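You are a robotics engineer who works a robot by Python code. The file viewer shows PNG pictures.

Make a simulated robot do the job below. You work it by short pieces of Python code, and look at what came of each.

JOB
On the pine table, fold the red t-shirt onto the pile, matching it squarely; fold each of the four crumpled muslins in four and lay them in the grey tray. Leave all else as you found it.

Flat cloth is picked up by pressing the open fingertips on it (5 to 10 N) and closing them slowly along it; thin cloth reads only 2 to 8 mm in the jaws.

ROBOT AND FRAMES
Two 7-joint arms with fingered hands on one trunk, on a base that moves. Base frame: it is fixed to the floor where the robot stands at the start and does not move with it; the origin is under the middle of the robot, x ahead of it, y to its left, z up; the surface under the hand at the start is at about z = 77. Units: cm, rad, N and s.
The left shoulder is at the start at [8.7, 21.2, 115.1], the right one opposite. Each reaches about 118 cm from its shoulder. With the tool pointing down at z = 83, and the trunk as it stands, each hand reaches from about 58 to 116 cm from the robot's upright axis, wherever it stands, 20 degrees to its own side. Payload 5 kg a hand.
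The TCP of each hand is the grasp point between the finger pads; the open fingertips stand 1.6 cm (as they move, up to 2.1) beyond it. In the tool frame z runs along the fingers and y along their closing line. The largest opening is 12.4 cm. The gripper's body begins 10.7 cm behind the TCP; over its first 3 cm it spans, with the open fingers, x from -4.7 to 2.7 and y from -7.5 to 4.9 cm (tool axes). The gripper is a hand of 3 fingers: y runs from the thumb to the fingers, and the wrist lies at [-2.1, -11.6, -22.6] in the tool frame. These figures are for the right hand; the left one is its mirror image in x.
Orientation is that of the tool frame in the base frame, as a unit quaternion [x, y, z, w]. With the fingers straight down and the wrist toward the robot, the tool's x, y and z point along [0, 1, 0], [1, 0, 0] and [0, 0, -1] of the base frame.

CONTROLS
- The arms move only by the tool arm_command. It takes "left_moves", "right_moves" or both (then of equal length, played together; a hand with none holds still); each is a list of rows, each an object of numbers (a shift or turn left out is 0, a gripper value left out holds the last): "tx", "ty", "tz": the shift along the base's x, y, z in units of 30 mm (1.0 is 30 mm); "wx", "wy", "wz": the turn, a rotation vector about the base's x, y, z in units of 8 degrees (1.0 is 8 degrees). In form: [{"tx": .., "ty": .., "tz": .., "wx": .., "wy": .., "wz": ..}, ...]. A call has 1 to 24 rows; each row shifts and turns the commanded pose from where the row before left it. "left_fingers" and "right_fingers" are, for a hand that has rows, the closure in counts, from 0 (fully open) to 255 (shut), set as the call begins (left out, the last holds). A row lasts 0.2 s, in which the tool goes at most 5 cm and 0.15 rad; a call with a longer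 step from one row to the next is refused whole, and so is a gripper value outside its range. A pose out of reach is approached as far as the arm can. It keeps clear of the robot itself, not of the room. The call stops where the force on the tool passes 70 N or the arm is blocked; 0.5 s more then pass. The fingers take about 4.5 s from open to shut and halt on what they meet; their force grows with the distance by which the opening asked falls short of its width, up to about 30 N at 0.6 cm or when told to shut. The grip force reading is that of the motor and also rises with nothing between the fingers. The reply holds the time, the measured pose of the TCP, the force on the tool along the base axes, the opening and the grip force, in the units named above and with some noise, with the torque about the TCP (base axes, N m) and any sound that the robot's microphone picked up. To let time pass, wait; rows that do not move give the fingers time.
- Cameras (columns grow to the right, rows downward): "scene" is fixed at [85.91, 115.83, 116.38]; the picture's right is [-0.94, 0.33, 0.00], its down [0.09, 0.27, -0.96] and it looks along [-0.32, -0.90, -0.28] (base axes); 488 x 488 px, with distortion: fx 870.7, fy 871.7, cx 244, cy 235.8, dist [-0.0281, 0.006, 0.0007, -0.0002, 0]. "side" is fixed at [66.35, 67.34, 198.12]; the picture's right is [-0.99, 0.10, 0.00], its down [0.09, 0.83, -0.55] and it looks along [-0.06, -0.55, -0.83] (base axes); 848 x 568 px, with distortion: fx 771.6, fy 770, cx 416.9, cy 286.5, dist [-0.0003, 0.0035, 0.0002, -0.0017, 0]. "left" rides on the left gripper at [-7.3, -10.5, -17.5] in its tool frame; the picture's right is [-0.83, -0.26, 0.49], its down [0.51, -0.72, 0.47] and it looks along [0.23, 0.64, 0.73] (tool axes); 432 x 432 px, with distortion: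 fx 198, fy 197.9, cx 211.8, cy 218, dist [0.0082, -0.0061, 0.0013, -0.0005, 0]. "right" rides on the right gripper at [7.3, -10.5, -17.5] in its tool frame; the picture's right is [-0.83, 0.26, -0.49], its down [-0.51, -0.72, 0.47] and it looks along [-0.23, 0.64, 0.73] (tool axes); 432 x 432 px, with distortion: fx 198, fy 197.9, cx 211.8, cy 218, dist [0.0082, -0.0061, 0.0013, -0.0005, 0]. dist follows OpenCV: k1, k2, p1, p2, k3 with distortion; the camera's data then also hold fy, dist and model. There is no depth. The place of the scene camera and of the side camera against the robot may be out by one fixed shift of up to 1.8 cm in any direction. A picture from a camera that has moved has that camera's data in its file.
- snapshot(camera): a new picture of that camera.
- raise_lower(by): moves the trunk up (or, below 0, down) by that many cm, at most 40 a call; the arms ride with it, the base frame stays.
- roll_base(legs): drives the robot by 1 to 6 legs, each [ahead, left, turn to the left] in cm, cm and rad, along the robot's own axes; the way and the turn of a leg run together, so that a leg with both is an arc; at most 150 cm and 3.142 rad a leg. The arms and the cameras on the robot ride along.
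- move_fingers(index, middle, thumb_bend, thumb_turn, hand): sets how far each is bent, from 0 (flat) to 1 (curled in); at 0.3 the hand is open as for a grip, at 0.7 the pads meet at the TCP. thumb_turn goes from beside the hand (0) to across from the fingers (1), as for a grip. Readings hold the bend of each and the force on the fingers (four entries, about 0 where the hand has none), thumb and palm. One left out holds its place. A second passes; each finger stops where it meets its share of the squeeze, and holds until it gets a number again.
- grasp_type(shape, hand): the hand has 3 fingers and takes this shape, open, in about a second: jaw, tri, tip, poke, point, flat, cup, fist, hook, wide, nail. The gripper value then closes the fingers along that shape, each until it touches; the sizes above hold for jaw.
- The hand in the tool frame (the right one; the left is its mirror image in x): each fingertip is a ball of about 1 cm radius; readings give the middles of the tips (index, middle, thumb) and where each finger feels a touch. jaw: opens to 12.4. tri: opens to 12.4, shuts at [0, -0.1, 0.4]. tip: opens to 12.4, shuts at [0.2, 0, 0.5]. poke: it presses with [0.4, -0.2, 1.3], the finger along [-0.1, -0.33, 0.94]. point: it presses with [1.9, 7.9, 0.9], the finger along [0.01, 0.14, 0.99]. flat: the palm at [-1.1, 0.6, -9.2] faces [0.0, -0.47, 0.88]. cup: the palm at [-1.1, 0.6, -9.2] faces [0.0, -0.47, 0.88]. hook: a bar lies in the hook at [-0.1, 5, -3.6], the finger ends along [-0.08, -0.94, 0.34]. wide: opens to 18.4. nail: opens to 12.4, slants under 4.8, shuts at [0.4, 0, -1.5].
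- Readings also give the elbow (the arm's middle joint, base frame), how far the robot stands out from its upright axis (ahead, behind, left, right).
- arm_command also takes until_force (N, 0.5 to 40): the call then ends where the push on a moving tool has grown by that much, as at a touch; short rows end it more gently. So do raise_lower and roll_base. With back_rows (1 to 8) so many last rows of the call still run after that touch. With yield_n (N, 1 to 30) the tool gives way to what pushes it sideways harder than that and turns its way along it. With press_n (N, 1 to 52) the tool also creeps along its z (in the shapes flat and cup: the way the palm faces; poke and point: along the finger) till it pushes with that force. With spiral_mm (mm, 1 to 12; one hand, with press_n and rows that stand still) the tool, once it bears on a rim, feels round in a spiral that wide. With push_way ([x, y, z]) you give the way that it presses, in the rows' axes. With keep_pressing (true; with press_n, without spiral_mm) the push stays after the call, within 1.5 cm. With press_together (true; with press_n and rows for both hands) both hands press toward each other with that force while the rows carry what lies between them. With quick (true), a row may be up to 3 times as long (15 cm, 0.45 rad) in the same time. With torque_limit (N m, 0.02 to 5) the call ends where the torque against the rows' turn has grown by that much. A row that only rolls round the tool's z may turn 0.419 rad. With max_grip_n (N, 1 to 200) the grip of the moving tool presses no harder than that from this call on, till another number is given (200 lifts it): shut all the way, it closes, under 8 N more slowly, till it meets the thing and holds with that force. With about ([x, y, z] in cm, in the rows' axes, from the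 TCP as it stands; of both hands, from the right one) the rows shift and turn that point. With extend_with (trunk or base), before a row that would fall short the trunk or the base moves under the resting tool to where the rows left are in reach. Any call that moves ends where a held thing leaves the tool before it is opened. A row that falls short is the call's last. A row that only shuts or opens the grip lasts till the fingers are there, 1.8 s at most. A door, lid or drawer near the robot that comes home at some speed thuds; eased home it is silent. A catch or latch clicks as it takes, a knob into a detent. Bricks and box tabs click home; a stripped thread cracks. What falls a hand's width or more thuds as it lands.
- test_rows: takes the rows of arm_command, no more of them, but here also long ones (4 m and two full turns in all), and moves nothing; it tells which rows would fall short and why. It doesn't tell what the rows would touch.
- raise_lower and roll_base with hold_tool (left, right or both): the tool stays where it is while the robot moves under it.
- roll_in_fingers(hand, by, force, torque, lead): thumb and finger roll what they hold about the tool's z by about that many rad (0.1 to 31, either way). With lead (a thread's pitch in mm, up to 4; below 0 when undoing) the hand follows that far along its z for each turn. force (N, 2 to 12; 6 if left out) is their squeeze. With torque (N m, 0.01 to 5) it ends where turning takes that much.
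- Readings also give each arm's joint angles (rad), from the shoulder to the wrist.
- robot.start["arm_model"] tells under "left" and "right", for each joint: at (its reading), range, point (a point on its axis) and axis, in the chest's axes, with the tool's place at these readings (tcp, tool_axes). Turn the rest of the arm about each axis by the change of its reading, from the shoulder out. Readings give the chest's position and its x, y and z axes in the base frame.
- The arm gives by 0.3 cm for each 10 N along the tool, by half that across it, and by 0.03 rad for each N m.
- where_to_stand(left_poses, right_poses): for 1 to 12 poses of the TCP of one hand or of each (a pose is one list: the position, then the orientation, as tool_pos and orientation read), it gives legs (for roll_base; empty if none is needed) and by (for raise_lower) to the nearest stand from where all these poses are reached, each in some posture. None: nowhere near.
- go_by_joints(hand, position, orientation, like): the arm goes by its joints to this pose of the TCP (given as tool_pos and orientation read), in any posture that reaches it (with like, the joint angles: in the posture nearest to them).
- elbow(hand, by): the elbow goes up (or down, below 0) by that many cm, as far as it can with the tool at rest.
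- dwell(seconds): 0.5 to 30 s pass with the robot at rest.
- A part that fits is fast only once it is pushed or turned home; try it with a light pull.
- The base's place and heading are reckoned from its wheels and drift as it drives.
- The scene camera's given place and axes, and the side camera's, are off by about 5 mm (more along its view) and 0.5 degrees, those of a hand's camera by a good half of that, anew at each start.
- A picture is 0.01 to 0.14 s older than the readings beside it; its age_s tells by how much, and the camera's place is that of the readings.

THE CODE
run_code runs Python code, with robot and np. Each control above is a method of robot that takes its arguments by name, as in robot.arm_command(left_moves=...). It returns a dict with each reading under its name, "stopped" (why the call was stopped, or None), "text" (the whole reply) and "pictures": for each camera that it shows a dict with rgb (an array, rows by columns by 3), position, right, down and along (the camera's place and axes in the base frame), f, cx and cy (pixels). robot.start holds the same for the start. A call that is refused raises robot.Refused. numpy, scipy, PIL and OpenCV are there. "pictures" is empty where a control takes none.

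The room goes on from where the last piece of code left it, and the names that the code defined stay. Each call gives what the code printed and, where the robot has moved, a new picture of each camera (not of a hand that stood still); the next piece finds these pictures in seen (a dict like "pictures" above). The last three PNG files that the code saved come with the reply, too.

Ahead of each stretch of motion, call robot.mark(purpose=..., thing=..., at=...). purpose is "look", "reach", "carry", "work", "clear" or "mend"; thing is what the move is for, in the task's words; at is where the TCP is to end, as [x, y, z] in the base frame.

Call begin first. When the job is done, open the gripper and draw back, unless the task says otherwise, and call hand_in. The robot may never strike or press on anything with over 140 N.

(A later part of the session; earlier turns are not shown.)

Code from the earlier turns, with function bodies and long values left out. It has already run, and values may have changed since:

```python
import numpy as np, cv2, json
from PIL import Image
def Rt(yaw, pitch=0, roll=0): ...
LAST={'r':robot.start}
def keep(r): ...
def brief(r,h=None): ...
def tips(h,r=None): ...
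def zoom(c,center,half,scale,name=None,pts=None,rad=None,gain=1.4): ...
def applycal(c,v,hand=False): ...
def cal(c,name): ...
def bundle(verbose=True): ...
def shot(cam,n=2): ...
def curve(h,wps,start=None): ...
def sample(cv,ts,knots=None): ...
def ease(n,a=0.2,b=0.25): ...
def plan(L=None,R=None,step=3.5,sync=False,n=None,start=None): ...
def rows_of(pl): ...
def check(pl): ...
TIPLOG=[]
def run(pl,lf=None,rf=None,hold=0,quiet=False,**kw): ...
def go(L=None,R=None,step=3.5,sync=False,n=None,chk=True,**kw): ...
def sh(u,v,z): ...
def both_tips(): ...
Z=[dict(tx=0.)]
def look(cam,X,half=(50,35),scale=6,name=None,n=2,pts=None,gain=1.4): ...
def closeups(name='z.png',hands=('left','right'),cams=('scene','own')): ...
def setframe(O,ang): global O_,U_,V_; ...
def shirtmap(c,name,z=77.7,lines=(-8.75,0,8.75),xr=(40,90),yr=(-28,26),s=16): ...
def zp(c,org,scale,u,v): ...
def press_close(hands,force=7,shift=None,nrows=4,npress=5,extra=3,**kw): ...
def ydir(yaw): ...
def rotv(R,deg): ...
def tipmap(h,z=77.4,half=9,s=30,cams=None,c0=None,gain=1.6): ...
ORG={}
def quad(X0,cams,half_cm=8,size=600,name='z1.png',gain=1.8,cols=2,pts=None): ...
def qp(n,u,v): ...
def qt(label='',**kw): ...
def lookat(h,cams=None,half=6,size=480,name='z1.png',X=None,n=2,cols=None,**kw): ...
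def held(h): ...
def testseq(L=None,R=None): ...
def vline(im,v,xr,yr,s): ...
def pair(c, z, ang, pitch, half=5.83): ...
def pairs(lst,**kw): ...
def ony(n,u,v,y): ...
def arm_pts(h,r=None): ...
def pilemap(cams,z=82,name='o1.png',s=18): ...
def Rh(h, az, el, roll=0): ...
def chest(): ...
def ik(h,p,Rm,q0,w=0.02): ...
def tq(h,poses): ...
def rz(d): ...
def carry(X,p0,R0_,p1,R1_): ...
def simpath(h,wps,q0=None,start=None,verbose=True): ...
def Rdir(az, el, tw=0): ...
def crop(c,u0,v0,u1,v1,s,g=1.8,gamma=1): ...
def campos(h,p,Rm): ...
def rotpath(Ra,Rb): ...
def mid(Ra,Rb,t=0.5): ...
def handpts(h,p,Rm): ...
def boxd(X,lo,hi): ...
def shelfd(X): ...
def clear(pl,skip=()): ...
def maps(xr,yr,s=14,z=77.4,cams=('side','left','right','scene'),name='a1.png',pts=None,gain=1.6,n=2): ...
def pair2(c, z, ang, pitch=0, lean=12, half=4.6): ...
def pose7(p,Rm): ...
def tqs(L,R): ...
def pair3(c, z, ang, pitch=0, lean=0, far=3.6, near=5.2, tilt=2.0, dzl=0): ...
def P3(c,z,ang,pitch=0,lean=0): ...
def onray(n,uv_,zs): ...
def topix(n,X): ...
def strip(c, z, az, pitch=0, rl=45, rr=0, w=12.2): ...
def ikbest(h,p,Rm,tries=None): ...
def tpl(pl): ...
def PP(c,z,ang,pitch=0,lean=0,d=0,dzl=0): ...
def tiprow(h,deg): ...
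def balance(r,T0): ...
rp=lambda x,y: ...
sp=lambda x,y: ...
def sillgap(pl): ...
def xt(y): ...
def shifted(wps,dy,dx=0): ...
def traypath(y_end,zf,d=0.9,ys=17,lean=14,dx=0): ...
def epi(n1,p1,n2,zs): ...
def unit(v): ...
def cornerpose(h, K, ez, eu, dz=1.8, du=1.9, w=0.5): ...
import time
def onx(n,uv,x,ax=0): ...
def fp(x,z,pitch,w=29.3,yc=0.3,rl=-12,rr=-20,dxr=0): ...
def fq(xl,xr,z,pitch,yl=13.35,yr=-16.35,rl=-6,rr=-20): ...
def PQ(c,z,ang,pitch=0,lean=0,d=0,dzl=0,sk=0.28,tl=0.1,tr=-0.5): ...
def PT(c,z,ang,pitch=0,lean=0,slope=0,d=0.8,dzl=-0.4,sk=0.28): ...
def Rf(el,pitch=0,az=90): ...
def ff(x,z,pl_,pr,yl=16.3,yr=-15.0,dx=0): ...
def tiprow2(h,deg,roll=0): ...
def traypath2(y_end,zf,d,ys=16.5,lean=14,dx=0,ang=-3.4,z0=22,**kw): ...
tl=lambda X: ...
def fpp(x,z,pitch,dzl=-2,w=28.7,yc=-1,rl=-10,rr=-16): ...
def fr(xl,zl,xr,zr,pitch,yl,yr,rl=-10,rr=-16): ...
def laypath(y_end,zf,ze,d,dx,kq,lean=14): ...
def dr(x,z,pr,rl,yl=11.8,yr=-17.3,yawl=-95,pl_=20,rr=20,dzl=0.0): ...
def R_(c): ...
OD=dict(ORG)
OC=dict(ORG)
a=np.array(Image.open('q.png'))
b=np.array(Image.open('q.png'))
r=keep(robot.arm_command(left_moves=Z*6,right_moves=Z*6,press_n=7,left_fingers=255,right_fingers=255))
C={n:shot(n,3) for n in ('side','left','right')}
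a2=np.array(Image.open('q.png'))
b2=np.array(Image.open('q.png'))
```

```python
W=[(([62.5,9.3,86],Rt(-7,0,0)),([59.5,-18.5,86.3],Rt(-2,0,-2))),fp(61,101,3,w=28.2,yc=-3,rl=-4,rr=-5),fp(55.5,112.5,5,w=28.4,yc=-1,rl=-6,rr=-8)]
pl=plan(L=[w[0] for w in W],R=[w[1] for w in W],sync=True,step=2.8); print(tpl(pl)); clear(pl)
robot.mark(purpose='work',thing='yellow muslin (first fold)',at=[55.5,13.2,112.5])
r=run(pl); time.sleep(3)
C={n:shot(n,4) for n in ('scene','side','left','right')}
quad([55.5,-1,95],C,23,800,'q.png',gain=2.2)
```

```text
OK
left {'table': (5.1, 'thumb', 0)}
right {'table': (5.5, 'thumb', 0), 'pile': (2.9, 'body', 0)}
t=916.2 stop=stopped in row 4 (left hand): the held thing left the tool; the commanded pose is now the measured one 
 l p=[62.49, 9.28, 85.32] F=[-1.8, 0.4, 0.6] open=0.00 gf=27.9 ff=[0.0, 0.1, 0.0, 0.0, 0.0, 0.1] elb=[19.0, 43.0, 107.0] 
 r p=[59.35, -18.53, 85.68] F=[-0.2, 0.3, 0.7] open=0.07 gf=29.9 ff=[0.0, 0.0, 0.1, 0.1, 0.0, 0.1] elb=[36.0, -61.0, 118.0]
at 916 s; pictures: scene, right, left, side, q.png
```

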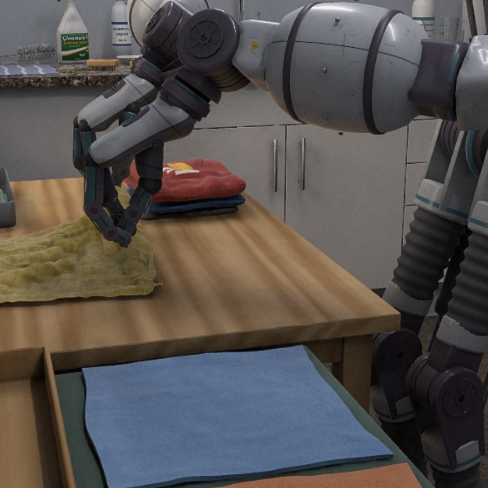

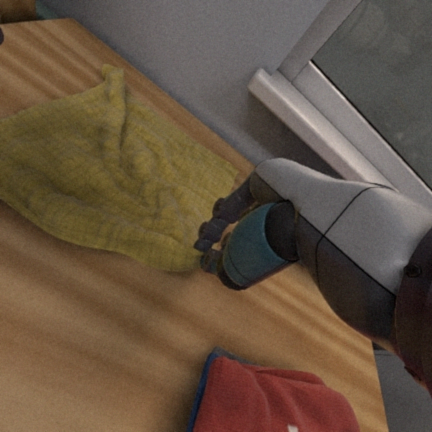

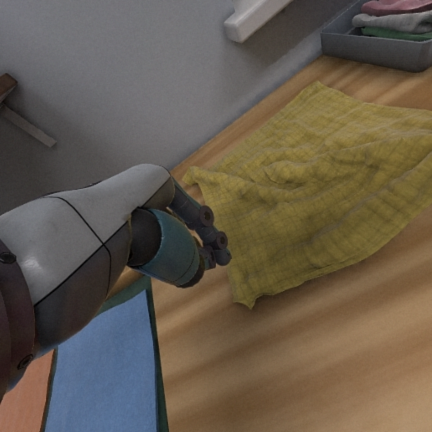

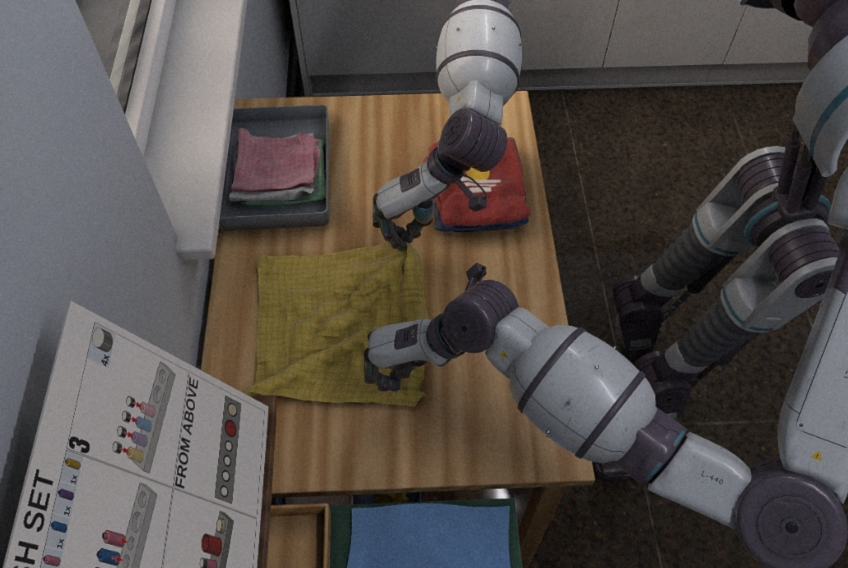

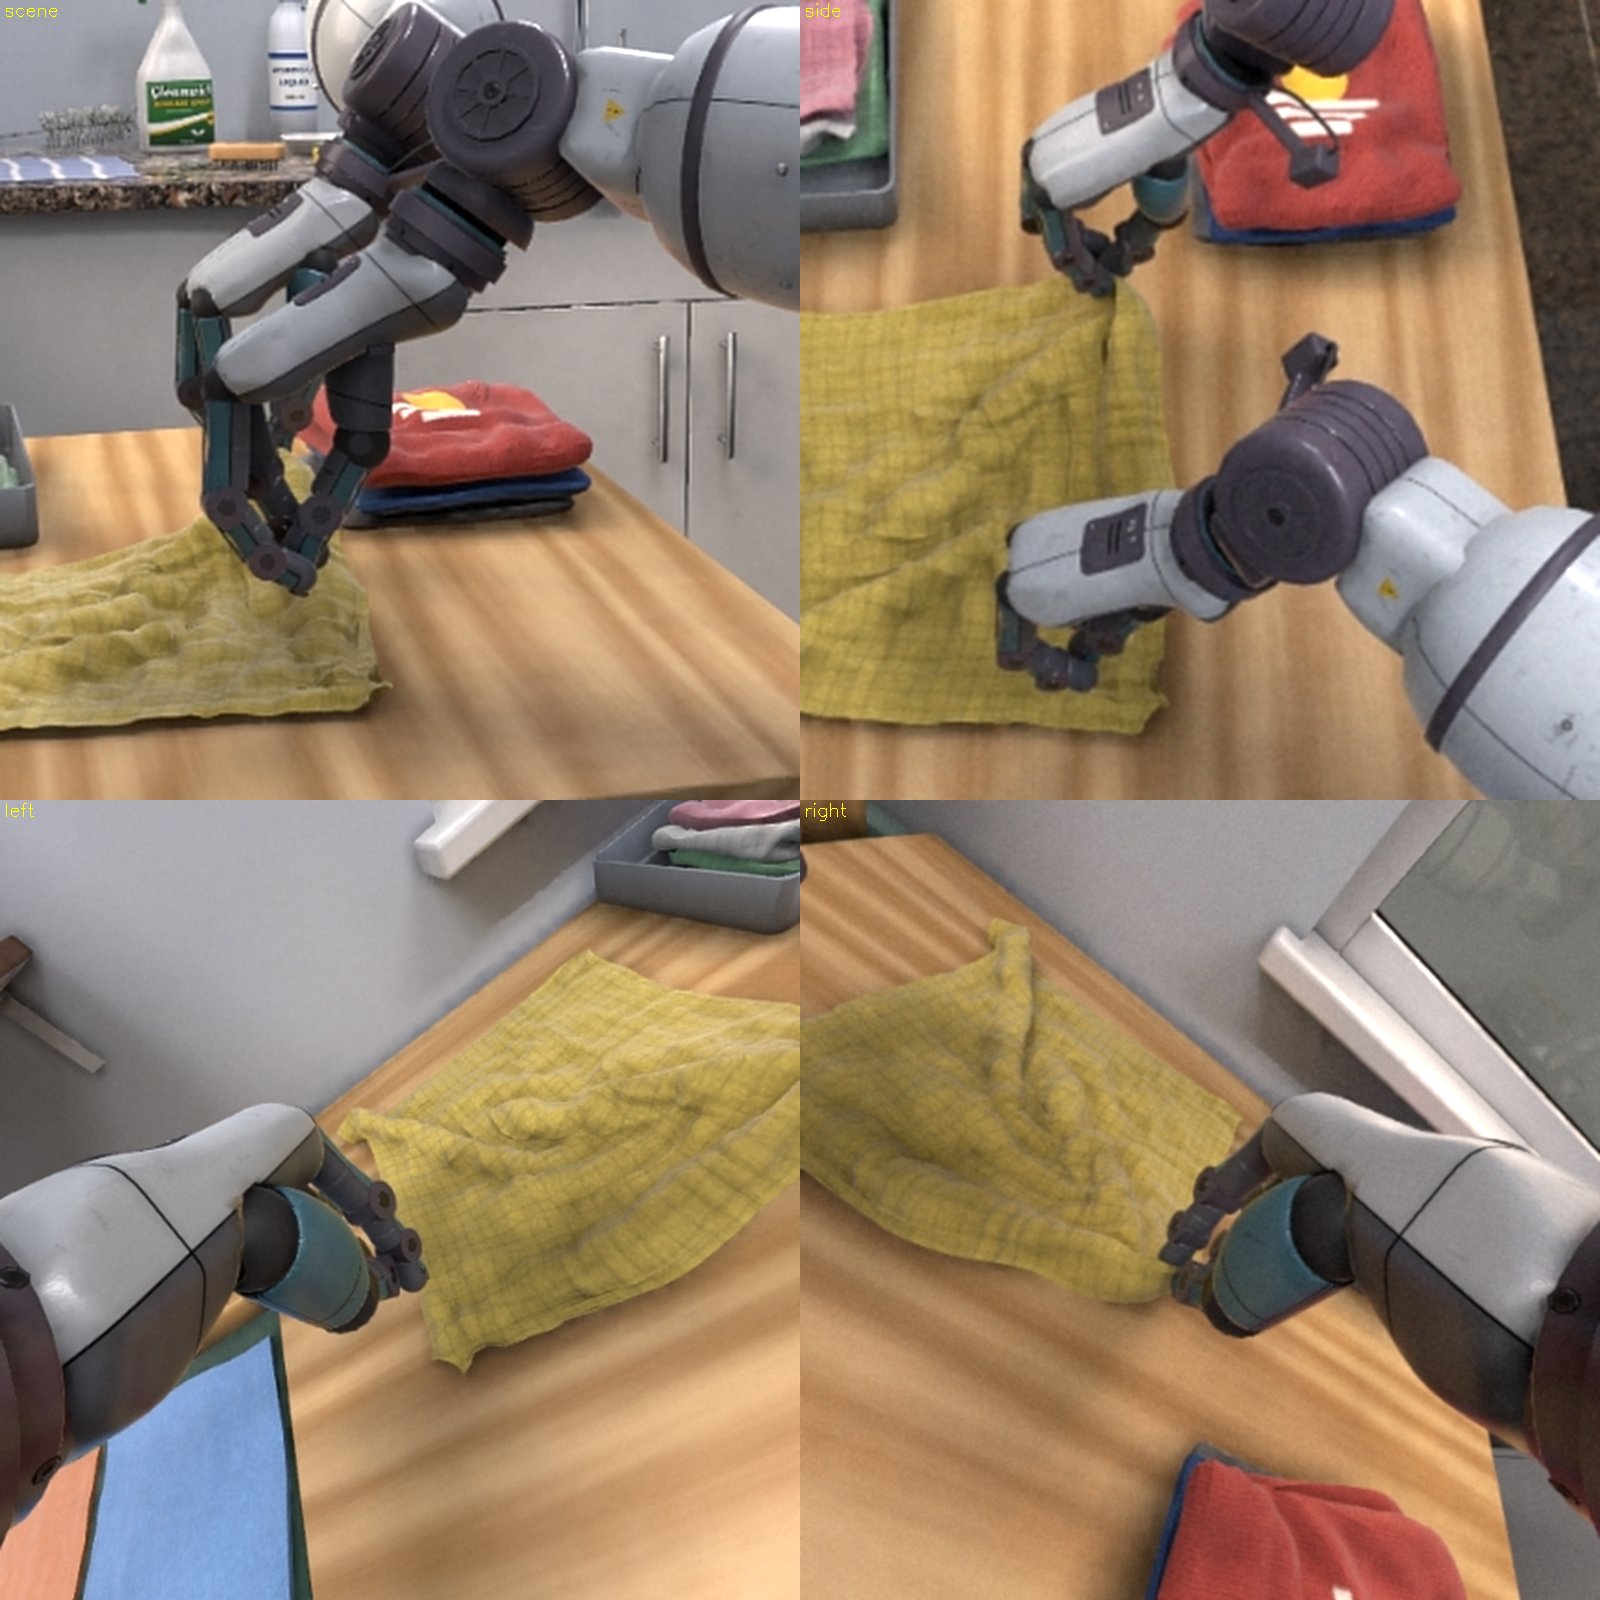

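```python
maps((52,72),(-2,18),s=35,z=77.7,cams=('side','left'),name='a1.png',n=6)
C={n:shot(n,6) for n in ('scene','side','left')}
quad([60,9,78],C,5,600,'q.png',gain=2.4,cols=3)
```

```text
at 916 s; pictures: a1.png, q.png
```

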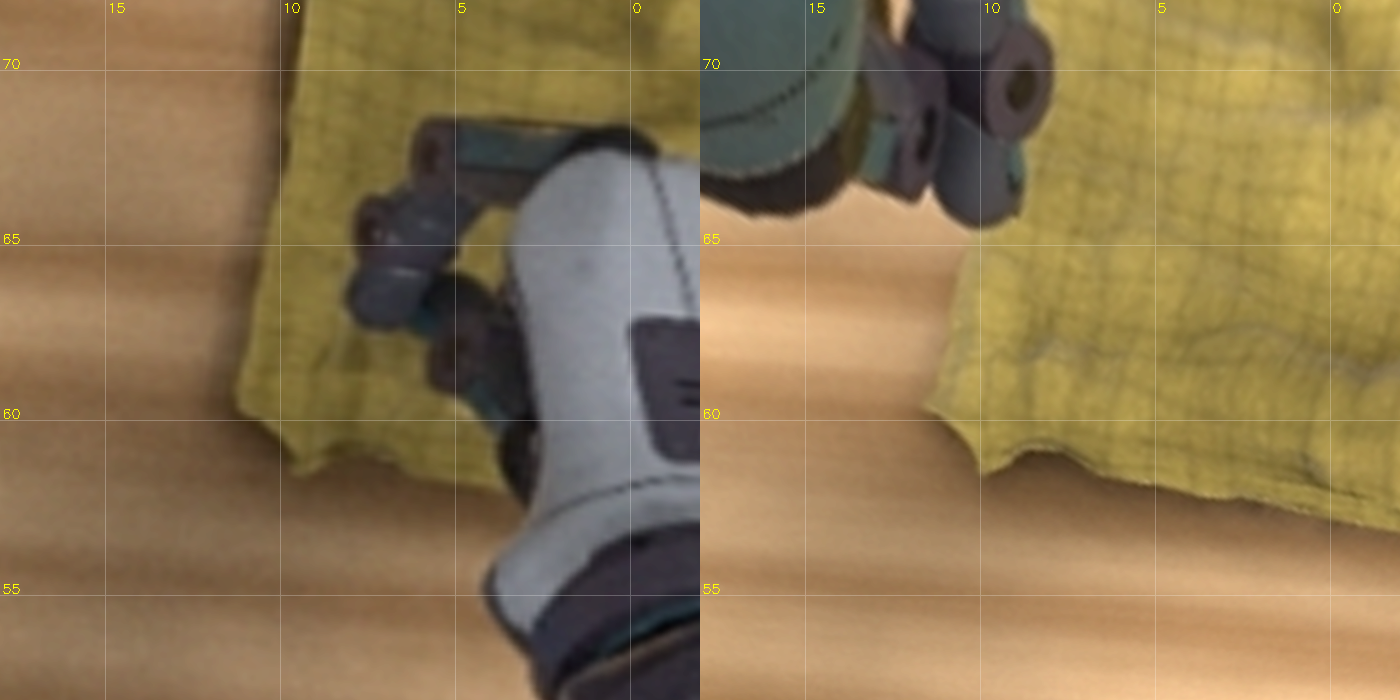

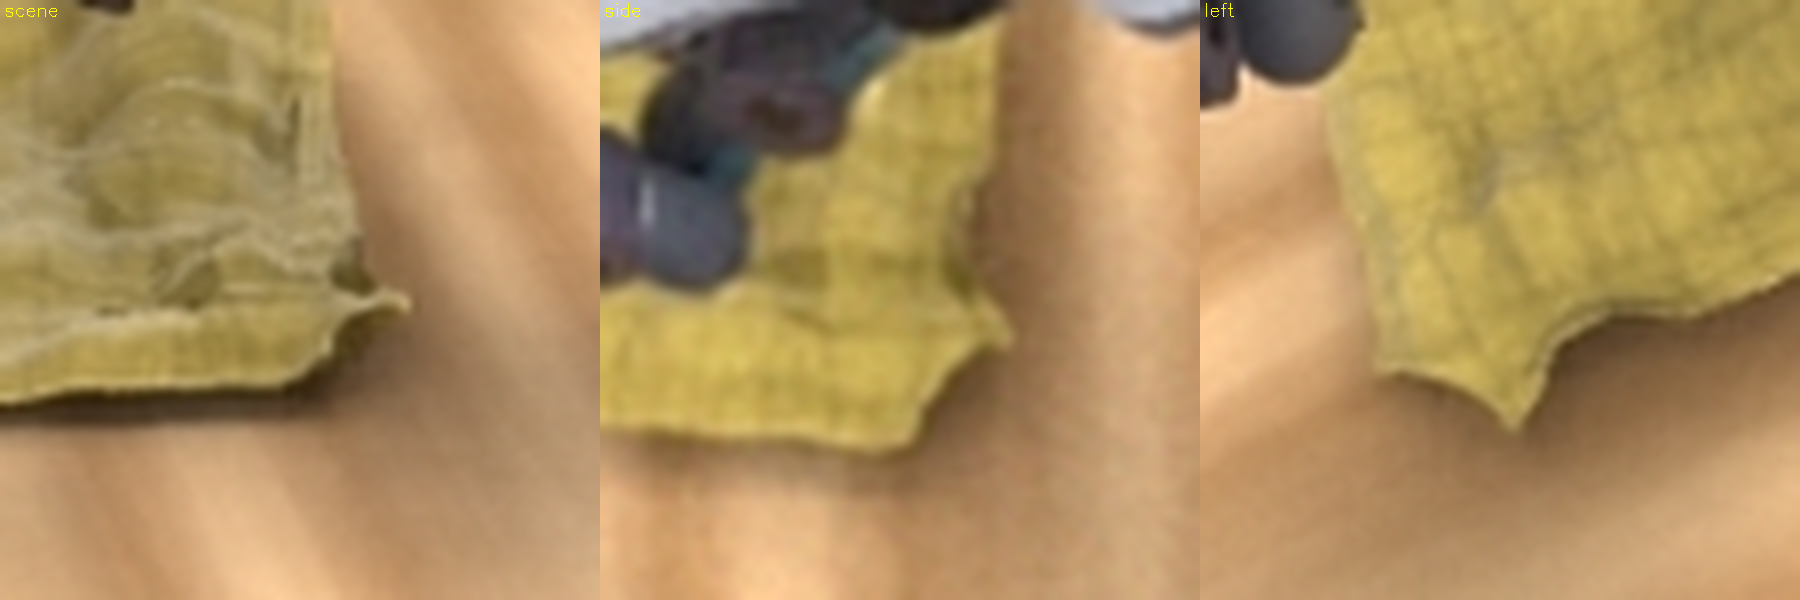

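```python
robot.mark(purpose='mend',thing='near left corner of the yellow muslin',at=[61.8,8.3,78.3])
Q=Rt(-10,-1.0,0)
r=go(L=[([61.8,8.3,81.5],Q)],n=5,hold=2,lf=182)
T0=(np.array(r['left_torque']),np.array(r['right_torque']))
r=go(L=[([61.8,8.3,78.7],Q)],step=1.5)
r=keep(robot.arm_command(left_moves=Z*6,press_n=9)); brief(r,'left'); balance(r,T0); print(r['left_fingertips'])
C={n:shot(n,4) for n in ('scene','side','left')}
quad([61,9,78],C,5,600,'q.png',gain=2.4,cols=3)
```

```text
t=917.9 stop=None 
 l p=[61.83, 8.36, 81.51] F=[-1.4, 0.8, 1.1] open=3.53 gf=0.0 ff=[0.1, 0.0, 0.0, 0.1, 0.1, 0.0] elb=[19.0, 42.0, 106.0]
t=918.9 stop=None 
 l p=[61.82, 8.2, 78.68] F=[-1.3, 0.5, 0.5] open=3.46 gf=0.2 ff=[0.0, 0.0, 0.0, 0.0, 0.1, 0.0] elb=[18.0, 42.0, 104.0]
t=920.6 stop=None 
 l p=[61.88, 8.16, 78.39] F=[0.0, 0.2, 8.1] open=3.73 gf=12.5 ff=[0.0, 0.1, 0.1, 0.0, 0.0, 0.0] elb=[18.0, 42.0, 104.0]
left contact at tool x,y = 0.1 3.4 F [ 0.2 -0.1 -8.1] tilt -0.40 roll -0.12
[[-0.76, 2.75, 0.46], [1.56, 2.75, 0.47], [0.01, -2.91, 0.32]]
at 921 s; pictures: scene, left, side, q.png
```

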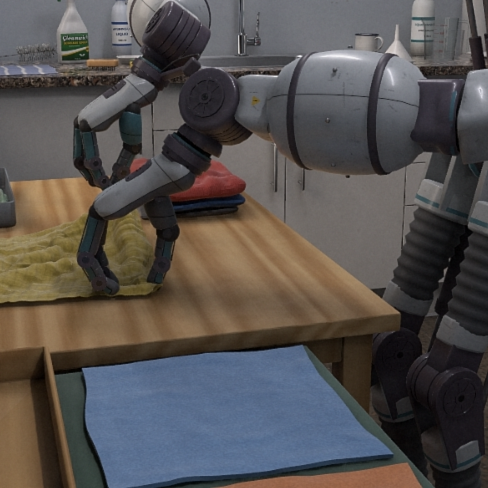

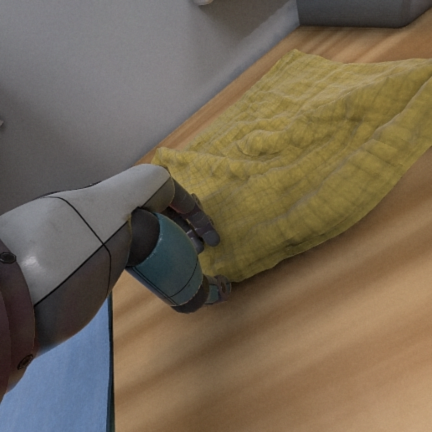

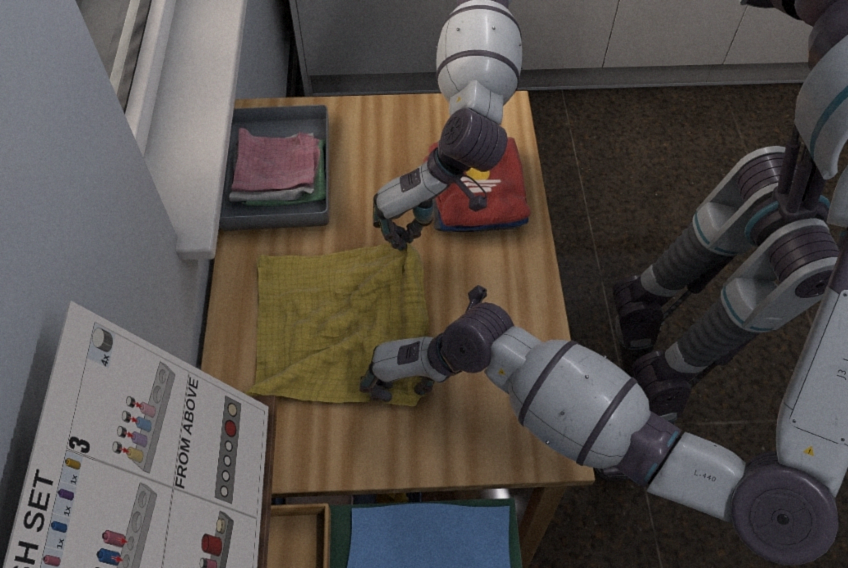

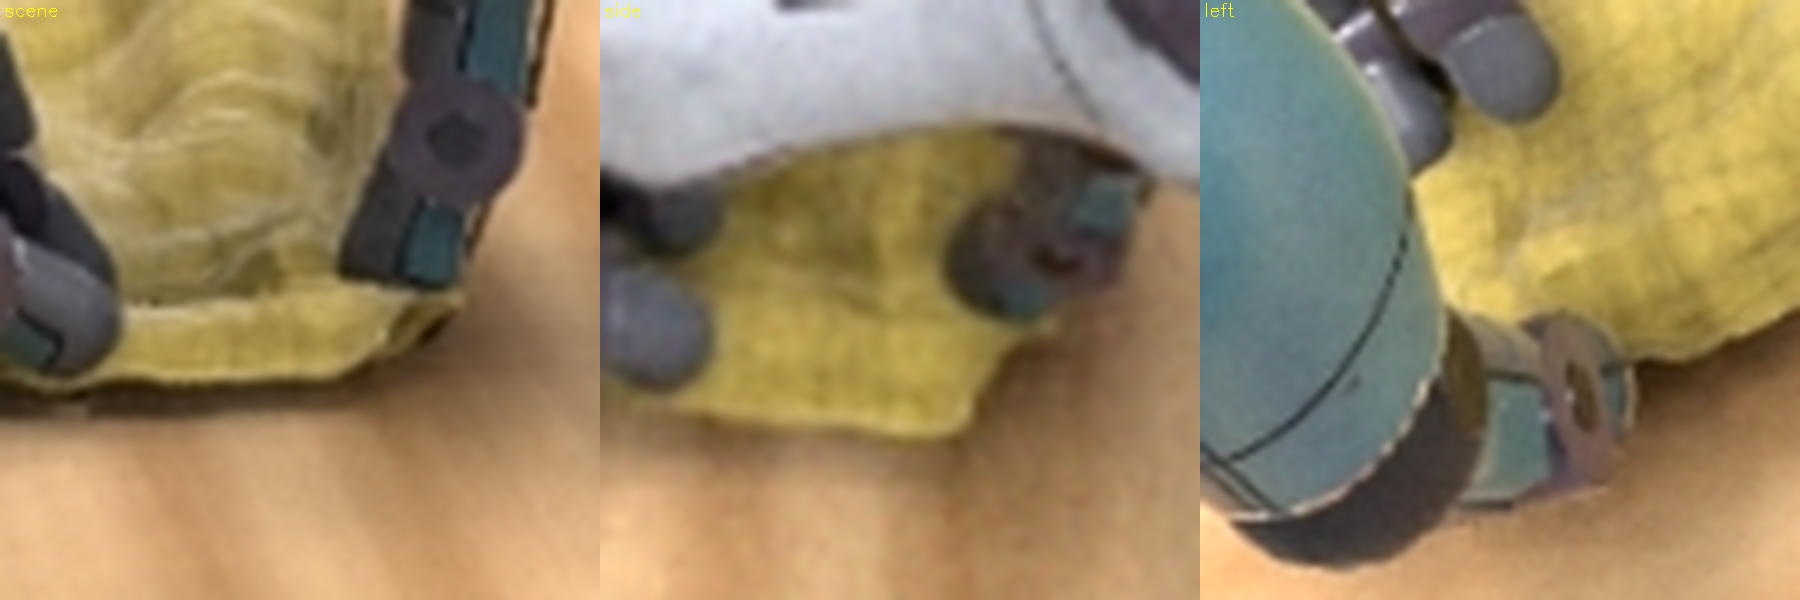

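```python
r=keep(robot.arm_command(left_moves=[tiprow('left',-1.4)]+Z*2,press_n=9)); brief(r,'left'); balance(r,T0); print(r['left_fingertips'])
```

```text
t=921.7 stop=None 
 l p=[61.87, 8.18, 78.31] F=[0.1, 0.5, 10.5] open=2.74 gf=1.2 ff=[0.0, 0.1, 0.0, 0.0, 2.7, 0.1] elb=[18.0, 42.0, 104.0]
left contact at tool x,y = -0.5 0.7 F [  0.6   0.1 -10.5] tilt 0.38 roll 0.28
[[-0.85, 2.01, 0.44], [1.6, 2.21, 0.38], [-0.13, -1.95, 0.2]]
at 922 s; pictures: scene, left, side
```

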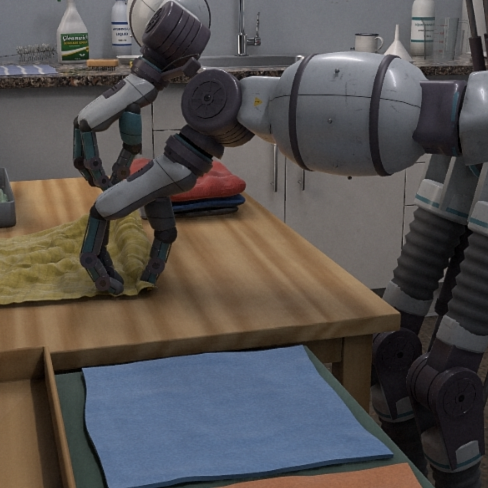

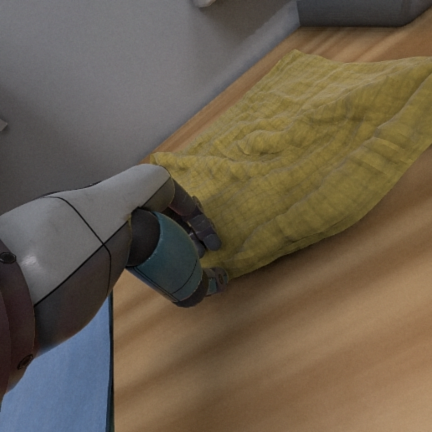

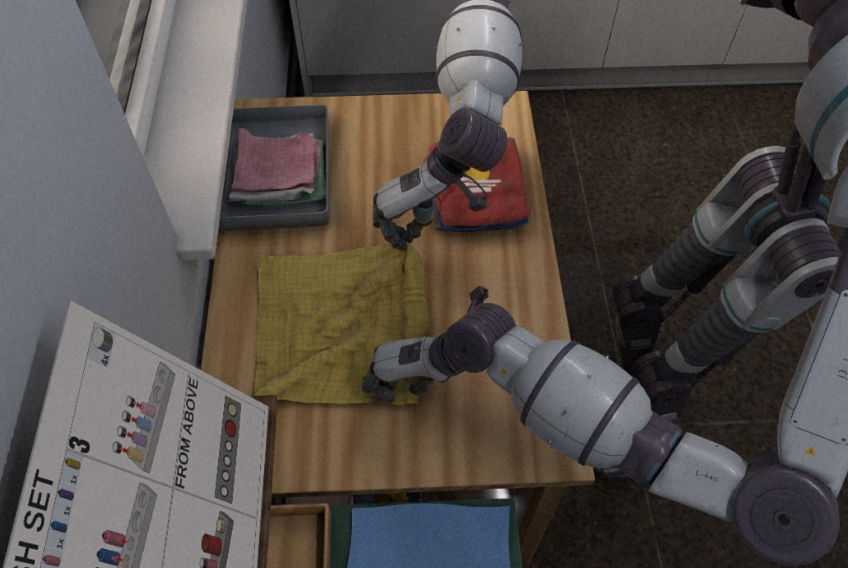

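```python
r=keep(robot.arm_command(left_moves=Z*7,press_n=9,left_fingers=255)); brief(r,'left'); print(r['left_fingertips'])
C={n:shot(n,4) for n in ('scene','side','left')}
quad([61,9,78],C,5,600,'q2.png',gain=2.4,cols=3)
robot.mark(purpose='work',thing='yellow muslin (first fold)',at=[55.5,13.2,112.5])
r=go(L=[([62.1,8.4,81],Rt(-10,0,0)),([62,9.0,85.7],Rt(-7,0,0))],step=1.6)
C={n:shot(n,4) for n in ('scene','side','left')}
quad([62,9,84],C,6,600,'q.png',gain=2.4,cols=3)
```

```text
t=923.8 stop=None 
 l p=[61.81, 8.28, 78.27] F=[-0.2, 2.8, 10.7] open=0.30 gf=30.3 ff=[0.0, 0.0, 0.0, 0.1, 0.1, 0.1] elb=[18.0, 42.0, 104.0]
[[-1.05, 0.83, 0.47], [1.47, 0.56, 0.19], [0.12, 0.01, -0.11]]
t=925.4 stop=stopped in row 6 (left hand): the held thing left the tool; the commanded pose is now the measured one 
 l p=[61.96, 8.85, 84.91] F=[-1.3, 0.7, 0.6] open=0.10 gf=30.3 ff=[0.0, 0.0, 0.0, 0.1, 0.1, 0.0] elb=[19.0, 43.0, 106.0]
at 925 s; pictures: scene, left, side, q2.png, q.png
```

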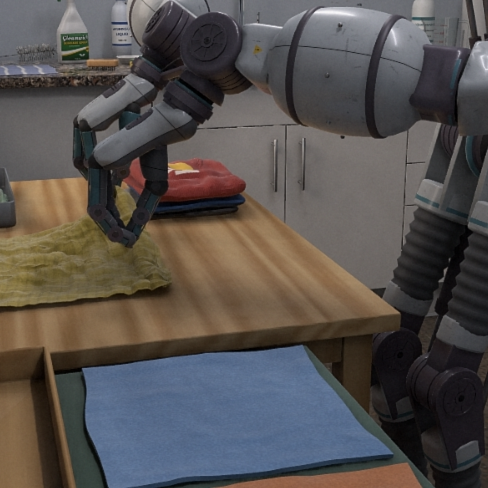

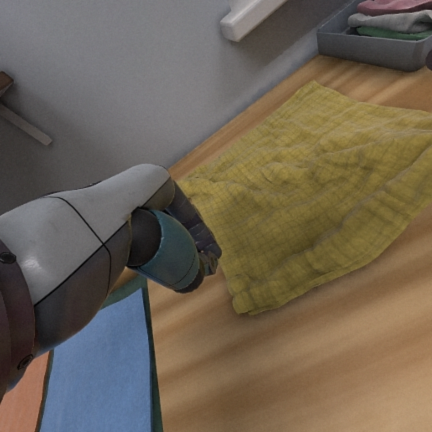

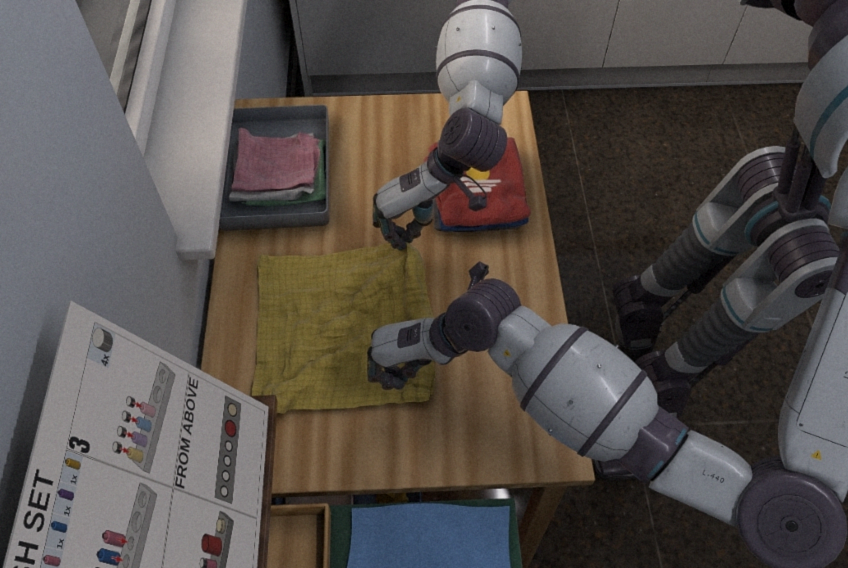

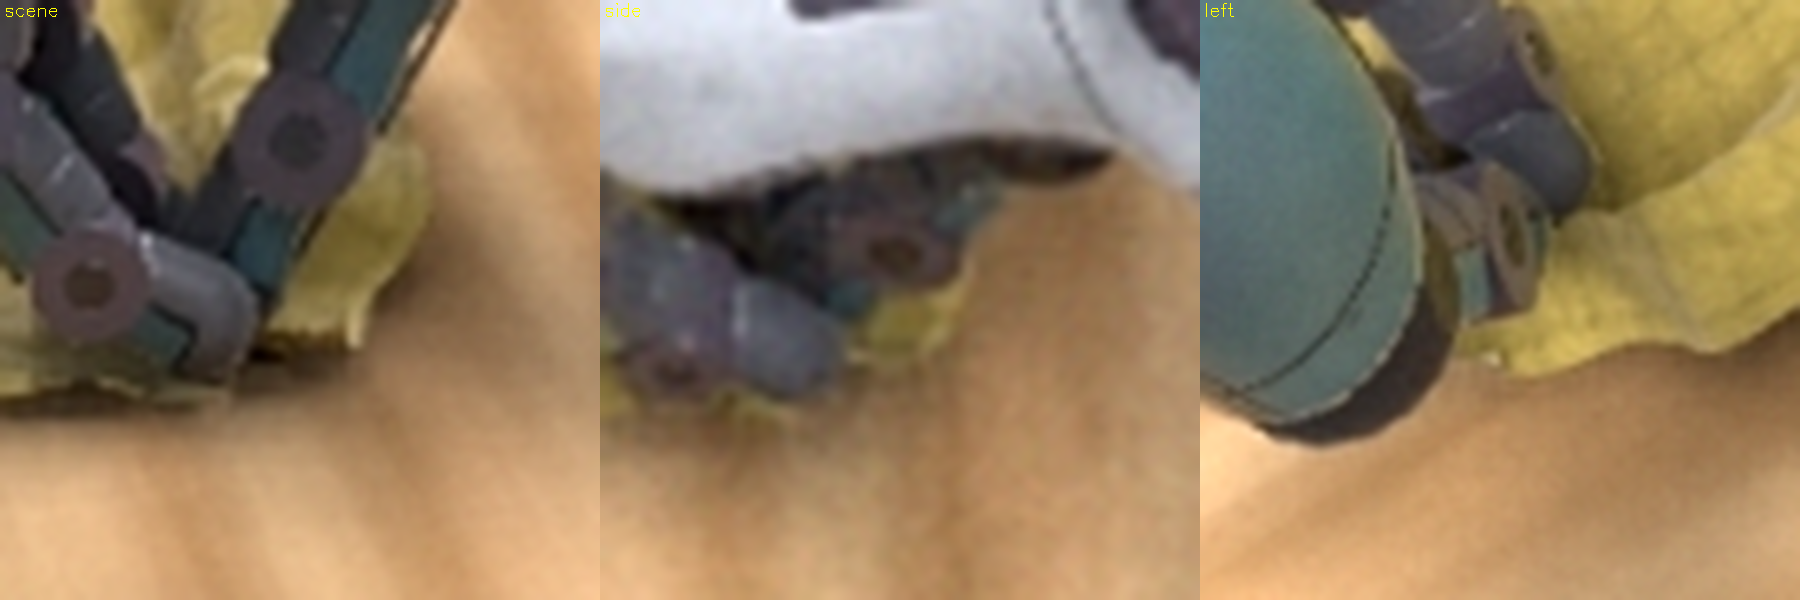

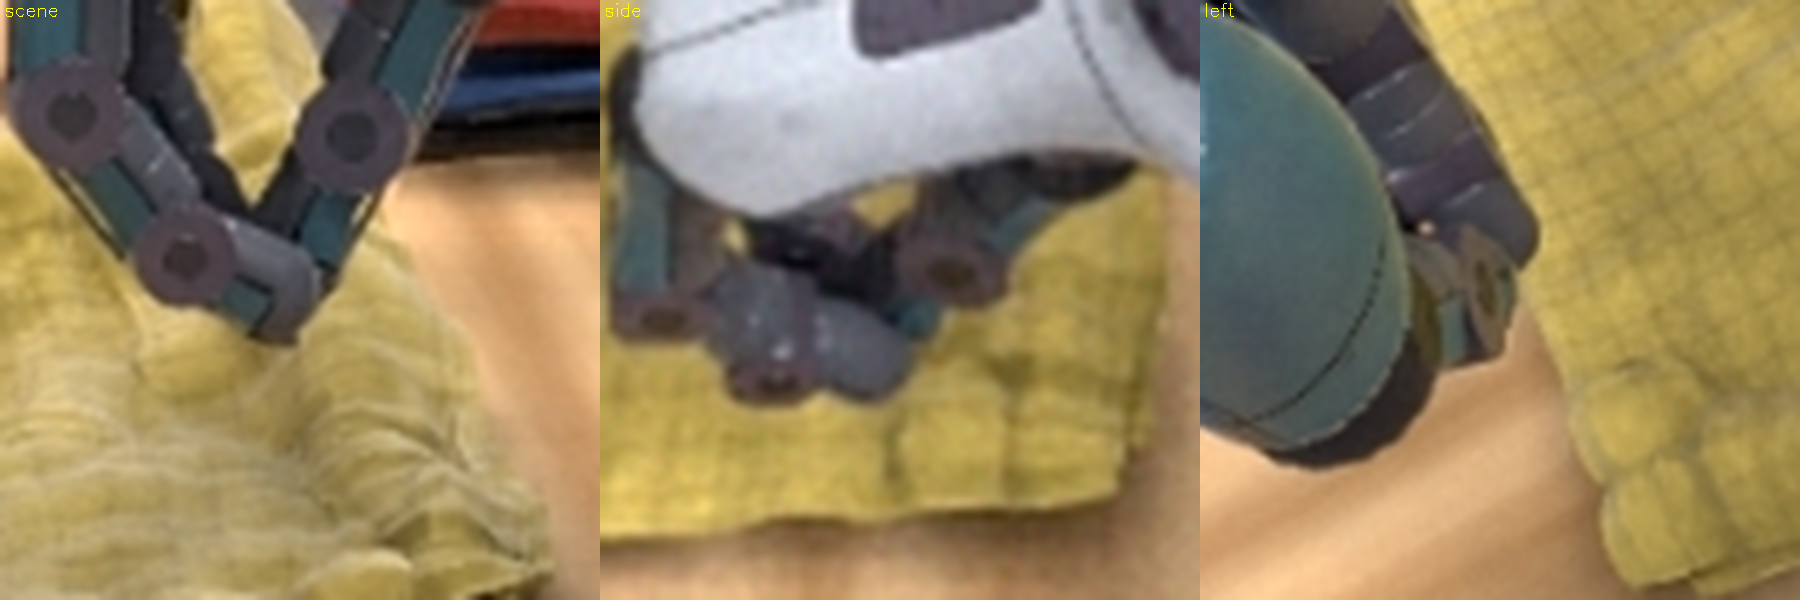

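```python
prev=None
for h,sh,op,tips,bend,ff in TIPLOG:
    if op<0.9:
        key=(h,np.round(tips,1).tolist())
        if h=='left' and (prev is None or np.abs(np.array(prev)-np.array(tips)).max()>0.15):
            print(h,sh,op,np.round(tips,2).tolist()); prev=tips
print(LAST['r']['right_fingertips'],LAST['r']['left_fingertips'])
maps((50,72),(-4,18),s=35,z=77.7,cams=('side','left'),name='a1.png',n=6)
C={n:shot(n,6) for n in ('scene','side','left')}
quad([58,8,78],C,6,600,'q.png',gain=2.4,cols=3)
```

```text
left jaw 0.0 [[-0.76, -0.13, 0.42], [1.5, 0.38, 0.5], [0.18, -1.12, 0.4]]
left jaw 0.0 [[-0.77, 0.2, 0.39], [1.6, -0.06, 0.28], [0.18, -0.84, 0.35]]
left jaw 0.0 [[-0.88, 0.58, 0.39], [1.57, 0.36, 0.43], [0.08, -0.63, 0.32]]
left jaw 0.0 [[-0.91, 0.63, 0.49], [1.42, 0.45, 0.4], [0.13, -0.72, 0.27]]
left jaw 0.0 [[-0.78, 0.57, 0.58], [1.57, 0.53, 0.37], [0.11, -0.94, 0.42]]
left jaw 0.0 [[-0.87, 0.46, 0.59], [1.72, 0.21, 0.35], [0.22, -1.03, 0.38]]
left jaw 0.0 [[-0.81, -0.08, 0.39], [1.63, 0.17, 0.26], [0.39, -0.69, 0.24]]
left jaw 0.0 [[-0.95, 0.45, 0.42], [1.57, 0.57, 0.36], [0.31, -0.7, 0.29]]
left jaw 0.0 [[-0.97, 0.77, 0.52], [1.51, 0.47, 0.46], [0.2, -0.7, 0.21]]
left jaw 0.0 [[-0.57, 0.93, 0.53], [1.43, 0.36, 0.48], [0.05, -1.11, 0.36]]
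left jaw 0.0 [[-0.84, 0.59, 0.58], [1.6, 0.39, 0.46], [0.03, -1.67, 0.38]]
left jaw 0.0 [[-0.97, 0.63, 0.65], [1.28, 0.5, 0.51], [0.05, -1.54, 0.42]]
left jaw 0.0 [[-0.87, 0.75, 0.52], [1.23, 0.14, 0.46], [-0.23, -0.56, 0.38]]
left jaw 0.0 [[-0.85, 0.8, 0.53], [1.29, -0.09, 0.29], [-0.15, -0.69, 0.39]]
left jaw 0.0 [[-0.92, 0.54, 0.45], [1.59, 0.47, 0.43], [0.12, -0.63, 0.32]]
left jaw 0.0 [[-0.92, 0.37, 0.56], [1.36, 0.36, 0.48], [0.01, -1.25, 0.39]]
left jaw 0.0 [[-0.92, 0.37, 0.56], [1.31, 0.4, 0.64], [0.01, -1.25, 0.39]]
left jaw 0.0 [[-0.87, 0.56, 0.56], [1.59, 0.24, 0.58], [-0.04, -1.24, 0.5]]
left jaw 0.0 [[-0.91, 0.25, 0.53], [1.95, 0.37, 0.61], [0.23, -1.09, 0.45]]
left jaw 0.0 [[-0.91, 0.25, 0.53], [1.77, 0.19, 0.5], [0.23, -1.05, 0.42]]
left jaw 0.0 [[-0.87, 0.6, 0.52], [1.24, 0.45, 0.62], [-0.01, -1.3, 0.54]]
left jaw 0.0 [[-0.78, 0.07, 0.42], [1.77, 0.17, 0.5], [0.34, -0.83, 0.32]]
left jaw 0.0 [[-0.78, 0.07, 0.42], [1.78, 0.28, 0.64], [0.52, -0.83, 0.32]]
left jaw 0.0 [[-0.78, 0.07, 0.42], [1.79, 0.24, 0.44], [0.44, -0.81, 0.37]]
left jaw 0.0 [[-0.89, 0.45, 0.56], [1.79, -0.15, 0.4], [0.09, -0.63, 0.29]]
left jaw 0.0 [[-0.89, 0.45, 0.56], [1.63, -0.09, 0.32], [0.22, -0.48, 0.3]]
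left jaw 0.0 [[-0.87, 0.18, 0.42], [1.57, 0.24, 0.41], [0.29, -1.17, 0.29]]
left jaw 0.0 [[-0.86, 0.01, 0.37], [1.64, 0.37, 0.53], [0.41, -1.17, 0.31]]
left jaw 0.0 [[-0.66, 0.5, 0.52], [1.02, 0.32, 0.7], [-0.18, -1.09, 0.43]]
left jaw 0.0 [[-0.66, 0.5, 0.52], [1.05, 0.3, 0.49], [-0.21, -1.26, 0.46]]
left jaw 0.0 [[-1.07, 0.62, 0.58], [1.55, 0.39, 0.45], [-0.12, -0.99, 0.43]]
left jaw 0.0 [[-0.86, 0.19, 0.56], [1.65, 0.06, 0.5], [0.13, -0.72, 0.39]]
left jaw 0.0 [[-0.82, 0.37, 0.55], [1.58, 0.32, 0.35], [0.22, -1.18, 0.29]]
left jaw 0.0 [[-0.9, 0.37, 0.5], [1.76, 0.01, 0.31], [0.01, -1.21, 0.33]]
left jaw 0.0 [[-0.89, 0.41, 0.52], [1.49, -0.02, 0.35], [0.01, -1.21, 0.33]]
left jaw 0.0 [[-0.8, 0.34, 0.55], [1.49, 0.3, 0.43], [0.34, -0.99, 0.29]]
left jaw 0.0 [[-0.75, 0.38, 0.52], [1.46, 0.2, 0.37], [0.22, -0.91, 0.45]]
left jaw 0.0 [[-0.75, 0.87, 0.53], [1.66, 0.24, 0.5], [0.0, -1.13, 0.4]]
left jaw 0.0 [[-0.87, 0.22, 0.52], [1.41, 0.38, 0.55], [0.07, -1.0, 0.35]]
left jaw 0.0 [[-0.88, 0.1, 0.33], [1.41, 0.34, 0.5], [0.3, -0.89, 0.3]]
left jaw 0.0 [[-0.84, 0.22, 0.55], [1.47, 0.28, 0.46], [0.31, -0.97, 0.31]]
left jaw 0.0 [[-1.34, -0.31, 0.11], [1.66, 0.65, 0.43], [0.1, 0.65, -0.15]]
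left jaw 0.1 [[-0.33, 1.01, 0.4], [1.6, 0.55, 0.32], [0.3, 0.02, -0.08]]
[[1.42, 0.57, 0.35], [-1.52, 0.66, 0.27], [0.09, -0.54, 0.14]] [[-0.33, 1.01, 0.4], [1.6, 0.55, 0.32], [0.3, 0.02, -0.08]]
at 925 s; pictures: a1.png, q.png
```

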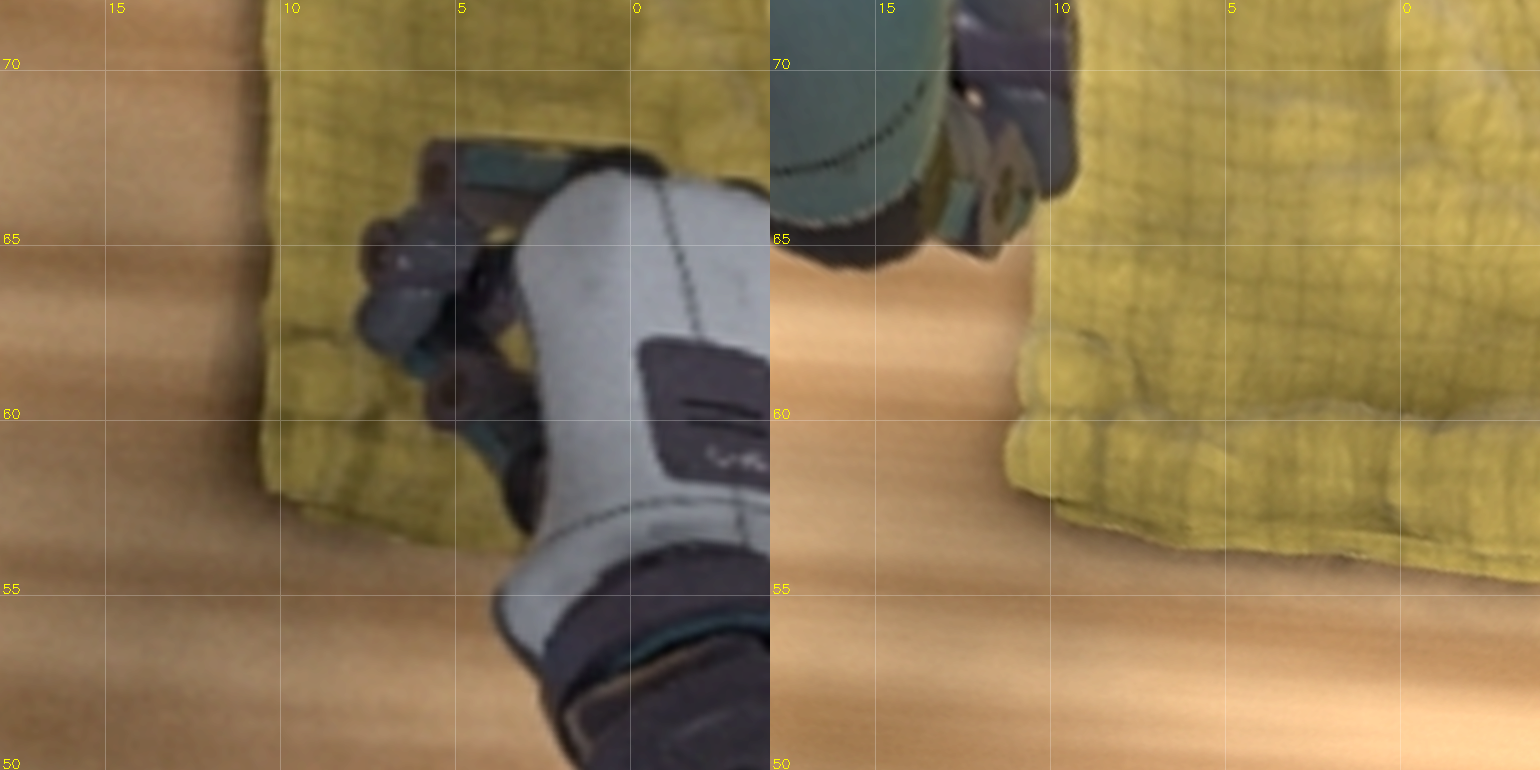

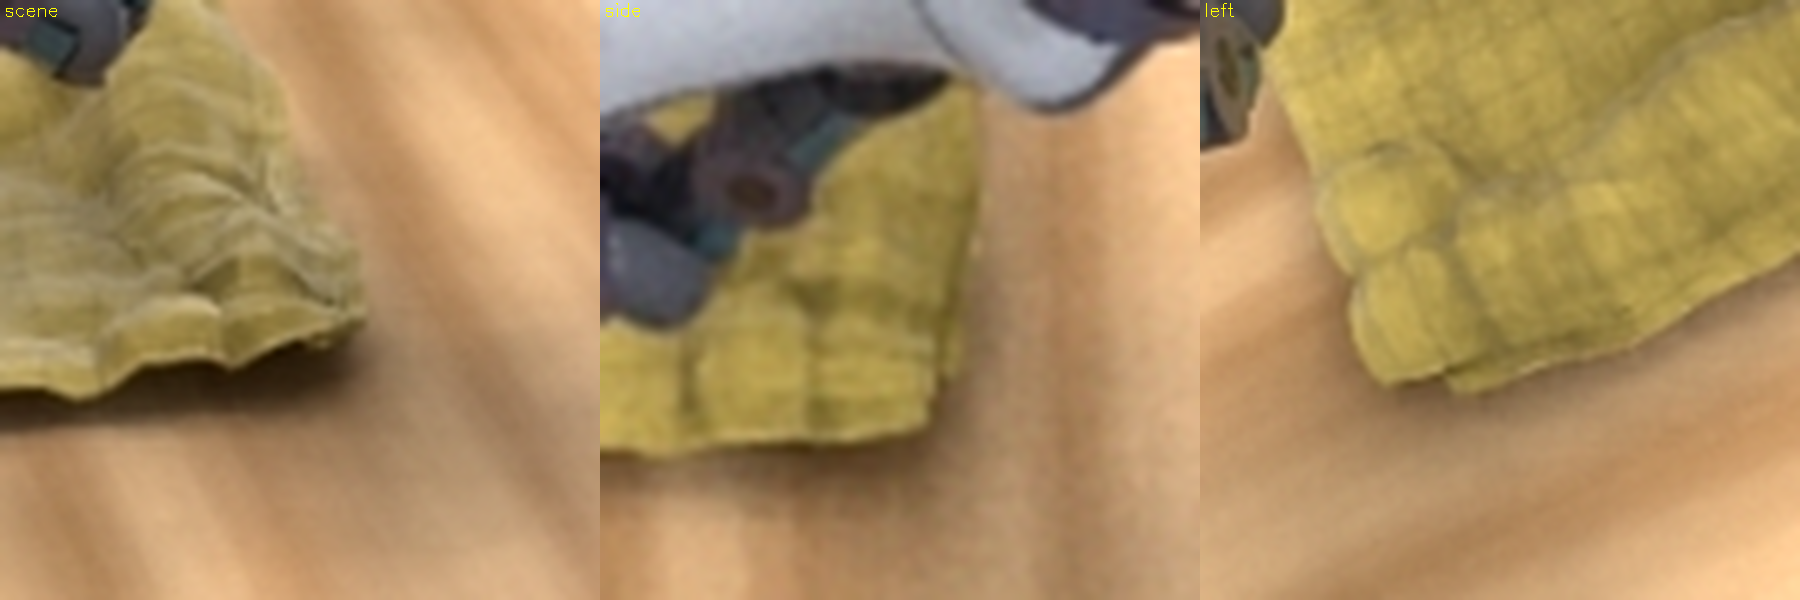

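```python
qt('corner',scene=(335,340),side=(928,425),left=(1385,385))
qt('edge',scene=(362,315),side=(950,378),left=(1465,392))
qt('side1',scene=(232,370),side=(808,435),left=(1358,275))
qt('side2',scene=(85,400),side=(675,455),left=(1315,180))
qt('ridge',scene=(260,245),side=(870,280),left=(1500,260))
for p in [(1640,342),(1560,365),(1750,285)]: print(onx('left',p,78.2,2))
```

```text
corner [58.05 10.8  78.26] [0.16 0.13 0.15]
edge [57.3   9.58 78.12] [0.1  0.17 0.18]
side1 [60.25 10.52 77.79] [0.08 0.1  0.06]
side2 [62.92 10.51 77.45] [0.19 0.11 0.18]
ridge [58.74  7.6  79.01] [0.23 0.23 0.22]
[56.2  6.1 78.2]
[56.6  7.6 78.2]
[56.   3.8 78.2]
at 925 s; pictures: none, as the robot has not moved
```

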